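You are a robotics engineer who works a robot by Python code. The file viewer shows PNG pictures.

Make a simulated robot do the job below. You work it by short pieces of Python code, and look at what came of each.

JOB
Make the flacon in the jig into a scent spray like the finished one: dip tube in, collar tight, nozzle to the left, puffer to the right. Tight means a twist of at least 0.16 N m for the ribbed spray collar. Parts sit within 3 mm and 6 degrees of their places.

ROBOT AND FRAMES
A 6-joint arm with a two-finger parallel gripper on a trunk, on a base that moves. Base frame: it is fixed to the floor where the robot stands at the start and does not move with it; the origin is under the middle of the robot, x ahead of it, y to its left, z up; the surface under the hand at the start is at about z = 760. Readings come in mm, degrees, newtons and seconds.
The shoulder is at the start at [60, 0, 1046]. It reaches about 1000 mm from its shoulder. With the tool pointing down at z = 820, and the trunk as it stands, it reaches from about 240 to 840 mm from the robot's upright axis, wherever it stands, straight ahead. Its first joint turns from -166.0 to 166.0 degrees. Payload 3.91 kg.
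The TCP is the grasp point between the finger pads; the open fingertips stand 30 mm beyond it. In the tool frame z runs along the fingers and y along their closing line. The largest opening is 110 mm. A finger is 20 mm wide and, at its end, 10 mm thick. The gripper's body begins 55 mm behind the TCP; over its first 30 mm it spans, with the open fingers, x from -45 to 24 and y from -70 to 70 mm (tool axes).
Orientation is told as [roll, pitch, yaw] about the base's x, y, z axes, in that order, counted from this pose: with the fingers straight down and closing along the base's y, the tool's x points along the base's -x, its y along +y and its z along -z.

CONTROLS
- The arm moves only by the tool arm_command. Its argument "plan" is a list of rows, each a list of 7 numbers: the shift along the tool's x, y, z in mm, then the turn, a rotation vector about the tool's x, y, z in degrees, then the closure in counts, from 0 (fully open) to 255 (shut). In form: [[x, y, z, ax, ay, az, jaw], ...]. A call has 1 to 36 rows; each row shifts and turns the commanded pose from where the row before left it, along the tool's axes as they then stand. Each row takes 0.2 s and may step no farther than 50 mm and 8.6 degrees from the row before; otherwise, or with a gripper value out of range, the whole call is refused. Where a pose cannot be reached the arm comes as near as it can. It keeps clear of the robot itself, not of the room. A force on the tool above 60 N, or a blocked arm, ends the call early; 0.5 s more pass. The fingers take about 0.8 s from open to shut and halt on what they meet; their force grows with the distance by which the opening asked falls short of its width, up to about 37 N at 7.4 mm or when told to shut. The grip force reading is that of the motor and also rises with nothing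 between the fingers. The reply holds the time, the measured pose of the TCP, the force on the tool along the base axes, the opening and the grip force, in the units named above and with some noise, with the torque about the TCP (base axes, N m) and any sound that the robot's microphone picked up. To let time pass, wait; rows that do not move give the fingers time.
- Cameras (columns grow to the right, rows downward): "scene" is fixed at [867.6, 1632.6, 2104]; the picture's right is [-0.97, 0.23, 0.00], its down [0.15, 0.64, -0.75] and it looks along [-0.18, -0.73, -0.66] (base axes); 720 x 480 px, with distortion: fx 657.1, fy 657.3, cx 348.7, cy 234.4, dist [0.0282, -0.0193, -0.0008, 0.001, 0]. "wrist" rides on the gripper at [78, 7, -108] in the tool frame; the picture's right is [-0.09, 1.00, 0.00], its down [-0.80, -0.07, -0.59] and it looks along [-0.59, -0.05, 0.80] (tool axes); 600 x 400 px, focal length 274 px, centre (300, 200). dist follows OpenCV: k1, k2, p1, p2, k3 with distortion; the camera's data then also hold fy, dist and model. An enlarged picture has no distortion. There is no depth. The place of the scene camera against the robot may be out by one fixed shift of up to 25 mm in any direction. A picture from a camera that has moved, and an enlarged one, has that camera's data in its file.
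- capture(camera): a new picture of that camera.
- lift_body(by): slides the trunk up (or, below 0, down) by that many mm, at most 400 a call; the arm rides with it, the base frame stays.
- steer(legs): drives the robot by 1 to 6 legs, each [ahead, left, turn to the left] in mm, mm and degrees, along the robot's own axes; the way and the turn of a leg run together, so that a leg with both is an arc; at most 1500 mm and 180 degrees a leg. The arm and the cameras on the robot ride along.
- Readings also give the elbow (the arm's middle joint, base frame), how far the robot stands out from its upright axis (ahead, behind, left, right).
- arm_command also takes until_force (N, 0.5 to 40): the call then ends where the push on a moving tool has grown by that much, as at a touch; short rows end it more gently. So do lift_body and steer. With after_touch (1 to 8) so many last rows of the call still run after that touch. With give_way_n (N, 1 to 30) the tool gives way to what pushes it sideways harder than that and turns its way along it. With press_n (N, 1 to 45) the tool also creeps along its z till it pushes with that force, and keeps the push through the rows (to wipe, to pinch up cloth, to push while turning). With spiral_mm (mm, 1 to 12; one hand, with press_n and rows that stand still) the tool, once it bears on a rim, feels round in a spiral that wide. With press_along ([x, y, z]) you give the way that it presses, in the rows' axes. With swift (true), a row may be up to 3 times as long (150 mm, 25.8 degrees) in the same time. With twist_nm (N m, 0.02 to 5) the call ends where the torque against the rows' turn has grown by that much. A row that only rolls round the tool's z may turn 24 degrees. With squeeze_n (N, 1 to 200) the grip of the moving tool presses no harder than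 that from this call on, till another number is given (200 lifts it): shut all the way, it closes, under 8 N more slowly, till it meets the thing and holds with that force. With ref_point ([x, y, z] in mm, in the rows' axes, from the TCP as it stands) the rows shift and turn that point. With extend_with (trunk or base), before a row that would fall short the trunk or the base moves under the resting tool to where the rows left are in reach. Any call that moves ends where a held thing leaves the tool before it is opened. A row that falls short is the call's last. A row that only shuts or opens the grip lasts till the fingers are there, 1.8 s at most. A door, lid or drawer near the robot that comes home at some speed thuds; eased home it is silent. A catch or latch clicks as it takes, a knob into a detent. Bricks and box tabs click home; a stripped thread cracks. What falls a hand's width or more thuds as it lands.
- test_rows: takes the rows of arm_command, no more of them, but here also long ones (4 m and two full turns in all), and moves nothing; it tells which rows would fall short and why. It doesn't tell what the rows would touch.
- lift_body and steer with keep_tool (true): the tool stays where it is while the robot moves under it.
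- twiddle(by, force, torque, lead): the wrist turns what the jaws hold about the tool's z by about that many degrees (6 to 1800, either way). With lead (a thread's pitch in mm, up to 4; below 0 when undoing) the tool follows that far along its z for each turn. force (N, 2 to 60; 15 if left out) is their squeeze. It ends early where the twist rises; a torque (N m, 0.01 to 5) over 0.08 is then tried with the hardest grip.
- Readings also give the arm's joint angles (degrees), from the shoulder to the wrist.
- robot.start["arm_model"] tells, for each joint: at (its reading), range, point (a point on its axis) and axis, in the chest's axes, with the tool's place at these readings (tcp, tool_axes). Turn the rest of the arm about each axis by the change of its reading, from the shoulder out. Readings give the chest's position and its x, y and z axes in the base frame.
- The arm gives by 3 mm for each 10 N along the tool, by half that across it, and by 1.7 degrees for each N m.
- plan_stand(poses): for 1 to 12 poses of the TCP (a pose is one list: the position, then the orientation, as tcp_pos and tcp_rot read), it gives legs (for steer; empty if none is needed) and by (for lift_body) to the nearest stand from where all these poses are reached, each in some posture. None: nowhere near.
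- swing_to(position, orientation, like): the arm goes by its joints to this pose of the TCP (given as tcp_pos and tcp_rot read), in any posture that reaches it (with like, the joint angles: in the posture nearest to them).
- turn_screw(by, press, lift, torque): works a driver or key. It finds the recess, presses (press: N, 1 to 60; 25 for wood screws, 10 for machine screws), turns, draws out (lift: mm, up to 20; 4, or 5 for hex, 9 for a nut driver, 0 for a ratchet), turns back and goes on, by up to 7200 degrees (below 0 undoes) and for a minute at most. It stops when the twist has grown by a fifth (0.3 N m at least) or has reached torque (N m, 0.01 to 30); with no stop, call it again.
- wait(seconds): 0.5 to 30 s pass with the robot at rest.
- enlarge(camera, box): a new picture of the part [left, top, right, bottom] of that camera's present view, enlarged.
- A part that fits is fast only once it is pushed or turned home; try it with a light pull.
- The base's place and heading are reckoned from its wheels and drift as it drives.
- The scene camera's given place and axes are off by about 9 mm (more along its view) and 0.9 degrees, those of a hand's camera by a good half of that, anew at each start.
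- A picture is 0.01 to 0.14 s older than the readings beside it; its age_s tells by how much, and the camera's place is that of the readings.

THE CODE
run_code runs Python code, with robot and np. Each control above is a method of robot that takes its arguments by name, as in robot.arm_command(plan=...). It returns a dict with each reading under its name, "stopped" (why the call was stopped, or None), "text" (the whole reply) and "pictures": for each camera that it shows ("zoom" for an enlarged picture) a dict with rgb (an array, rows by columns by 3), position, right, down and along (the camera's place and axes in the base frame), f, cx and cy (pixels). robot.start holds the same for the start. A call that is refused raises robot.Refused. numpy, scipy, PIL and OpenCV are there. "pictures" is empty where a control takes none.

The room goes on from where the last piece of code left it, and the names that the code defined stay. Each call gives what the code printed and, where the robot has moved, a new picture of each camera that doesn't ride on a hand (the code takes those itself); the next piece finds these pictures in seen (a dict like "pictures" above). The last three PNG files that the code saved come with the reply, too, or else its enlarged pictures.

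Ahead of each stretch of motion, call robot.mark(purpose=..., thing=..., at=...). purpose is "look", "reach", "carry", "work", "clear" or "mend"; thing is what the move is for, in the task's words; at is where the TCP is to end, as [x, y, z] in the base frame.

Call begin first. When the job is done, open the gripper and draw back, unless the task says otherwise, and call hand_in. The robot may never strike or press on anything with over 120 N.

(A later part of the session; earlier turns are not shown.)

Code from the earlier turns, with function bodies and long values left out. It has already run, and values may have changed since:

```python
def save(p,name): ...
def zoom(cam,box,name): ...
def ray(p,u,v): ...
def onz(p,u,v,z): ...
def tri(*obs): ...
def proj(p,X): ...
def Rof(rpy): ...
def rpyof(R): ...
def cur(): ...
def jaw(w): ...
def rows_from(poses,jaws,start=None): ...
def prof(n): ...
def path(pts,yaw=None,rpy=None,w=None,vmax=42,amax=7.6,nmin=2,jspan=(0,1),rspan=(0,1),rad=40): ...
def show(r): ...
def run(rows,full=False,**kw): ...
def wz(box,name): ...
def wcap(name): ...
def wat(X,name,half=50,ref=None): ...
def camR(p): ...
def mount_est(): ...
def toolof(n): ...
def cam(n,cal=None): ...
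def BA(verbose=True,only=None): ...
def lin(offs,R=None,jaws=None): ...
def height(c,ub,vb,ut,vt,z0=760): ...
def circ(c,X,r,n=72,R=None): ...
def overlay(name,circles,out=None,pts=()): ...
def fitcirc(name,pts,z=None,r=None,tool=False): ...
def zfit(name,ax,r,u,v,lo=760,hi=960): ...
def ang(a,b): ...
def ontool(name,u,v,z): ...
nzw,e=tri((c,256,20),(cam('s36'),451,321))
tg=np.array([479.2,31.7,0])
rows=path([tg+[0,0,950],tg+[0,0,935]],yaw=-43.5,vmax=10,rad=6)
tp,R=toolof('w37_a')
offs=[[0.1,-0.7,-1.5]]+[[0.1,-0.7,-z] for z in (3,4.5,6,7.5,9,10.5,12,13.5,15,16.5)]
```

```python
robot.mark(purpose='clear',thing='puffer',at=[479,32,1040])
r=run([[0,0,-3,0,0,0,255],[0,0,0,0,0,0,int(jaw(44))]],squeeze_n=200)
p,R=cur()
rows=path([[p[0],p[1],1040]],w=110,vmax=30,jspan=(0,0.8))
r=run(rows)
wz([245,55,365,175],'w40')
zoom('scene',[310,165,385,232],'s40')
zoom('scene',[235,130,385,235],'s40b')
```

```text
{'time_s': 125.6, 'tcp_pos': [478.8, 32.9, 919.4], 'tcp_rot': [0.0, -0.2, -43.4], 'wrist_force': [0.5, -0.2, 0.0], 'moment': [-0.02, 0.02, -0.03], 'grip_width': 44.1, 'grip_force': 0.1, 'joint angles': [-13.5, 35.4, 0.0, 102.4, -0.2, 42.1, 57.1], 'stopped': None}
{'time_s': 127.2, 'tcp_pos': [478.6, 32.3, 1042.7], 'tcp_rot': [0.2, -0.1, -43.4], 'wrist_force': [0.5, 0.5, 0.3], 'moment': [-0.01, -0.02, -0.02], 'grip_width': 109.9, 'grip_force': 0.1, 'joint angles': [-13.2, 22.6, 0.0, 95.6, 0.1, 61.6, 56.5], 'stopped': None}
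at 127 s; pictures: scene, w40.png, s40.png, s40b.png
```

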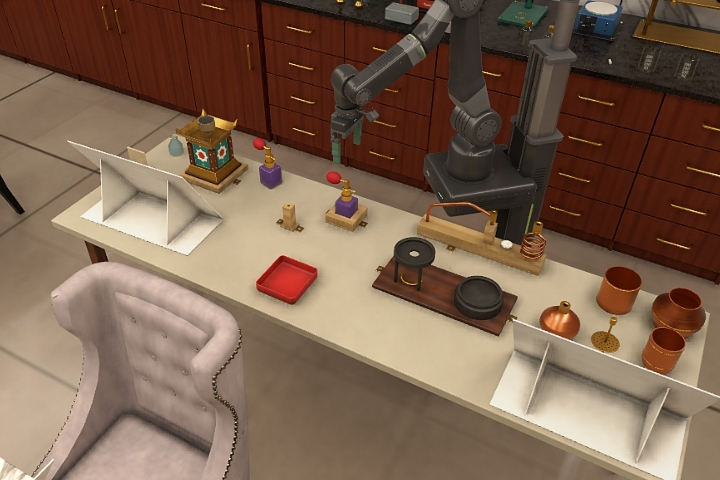

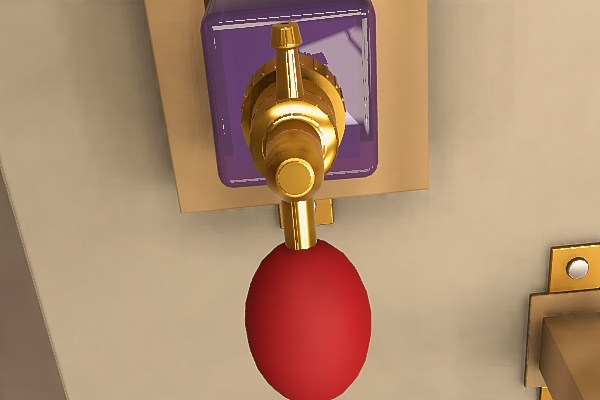

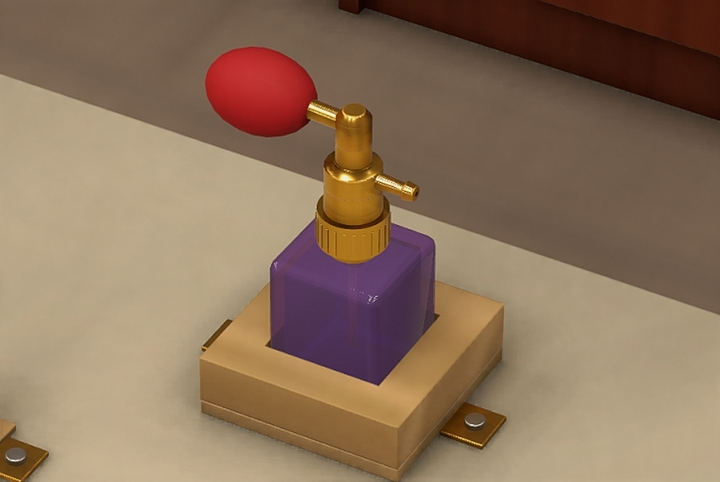

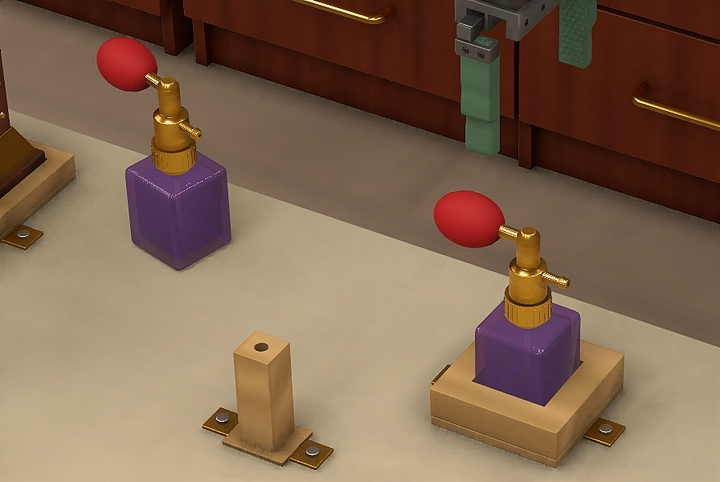

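```python
c=cam('w40'); cs_=cam('s40')
top,e1=tri((c,295,177),(cs_,354,109)); nz,e2=tri((c,285,24),(cs_,417,192)); bl,e3=tri((c,308,320),(cs_,261,91))
print(top,nz,bl,e1,e2,e3)
print('nozzle',ang(top,nz),'bulb',ang(top,bl),'flacon left face',ang(onz(c,232,188,835),onz(c,368,178,835))+90)
ax=[479,31.7]
for lab,r_,u,v in [('neck base',11,353,264),('collar bottom',16,353,261),('collar top',16,353,229),('head bottom',13,353,225),('puf bottom',8,353,169),('puf top',0,354,109)]:
    print(lab,zfit('s40',ax,r_,u,v,800,940)[0])
```

```text
[478.82  32.94 913.28] [456.25  53.94 880.36] [512.35   1.82 906.32] [0.02661711063716142, 0.02661711063717573] [0.28133600774807443, 0.28133600774803597] [0.44406635064649613, 0.4440663506464149]
nozzle 137.05959056226874 bulb -42.8567870903769 flacon left face 135.98501292762313
neck base 836.9
collar bottom 842.5
collar top 860.0
head bottom 859.9
puf bottom 886.4
puf top 912.4
at 127 s; pictures: none, as the robot has not moved
```

Request:
hand_in()

```text
Handed in.
```

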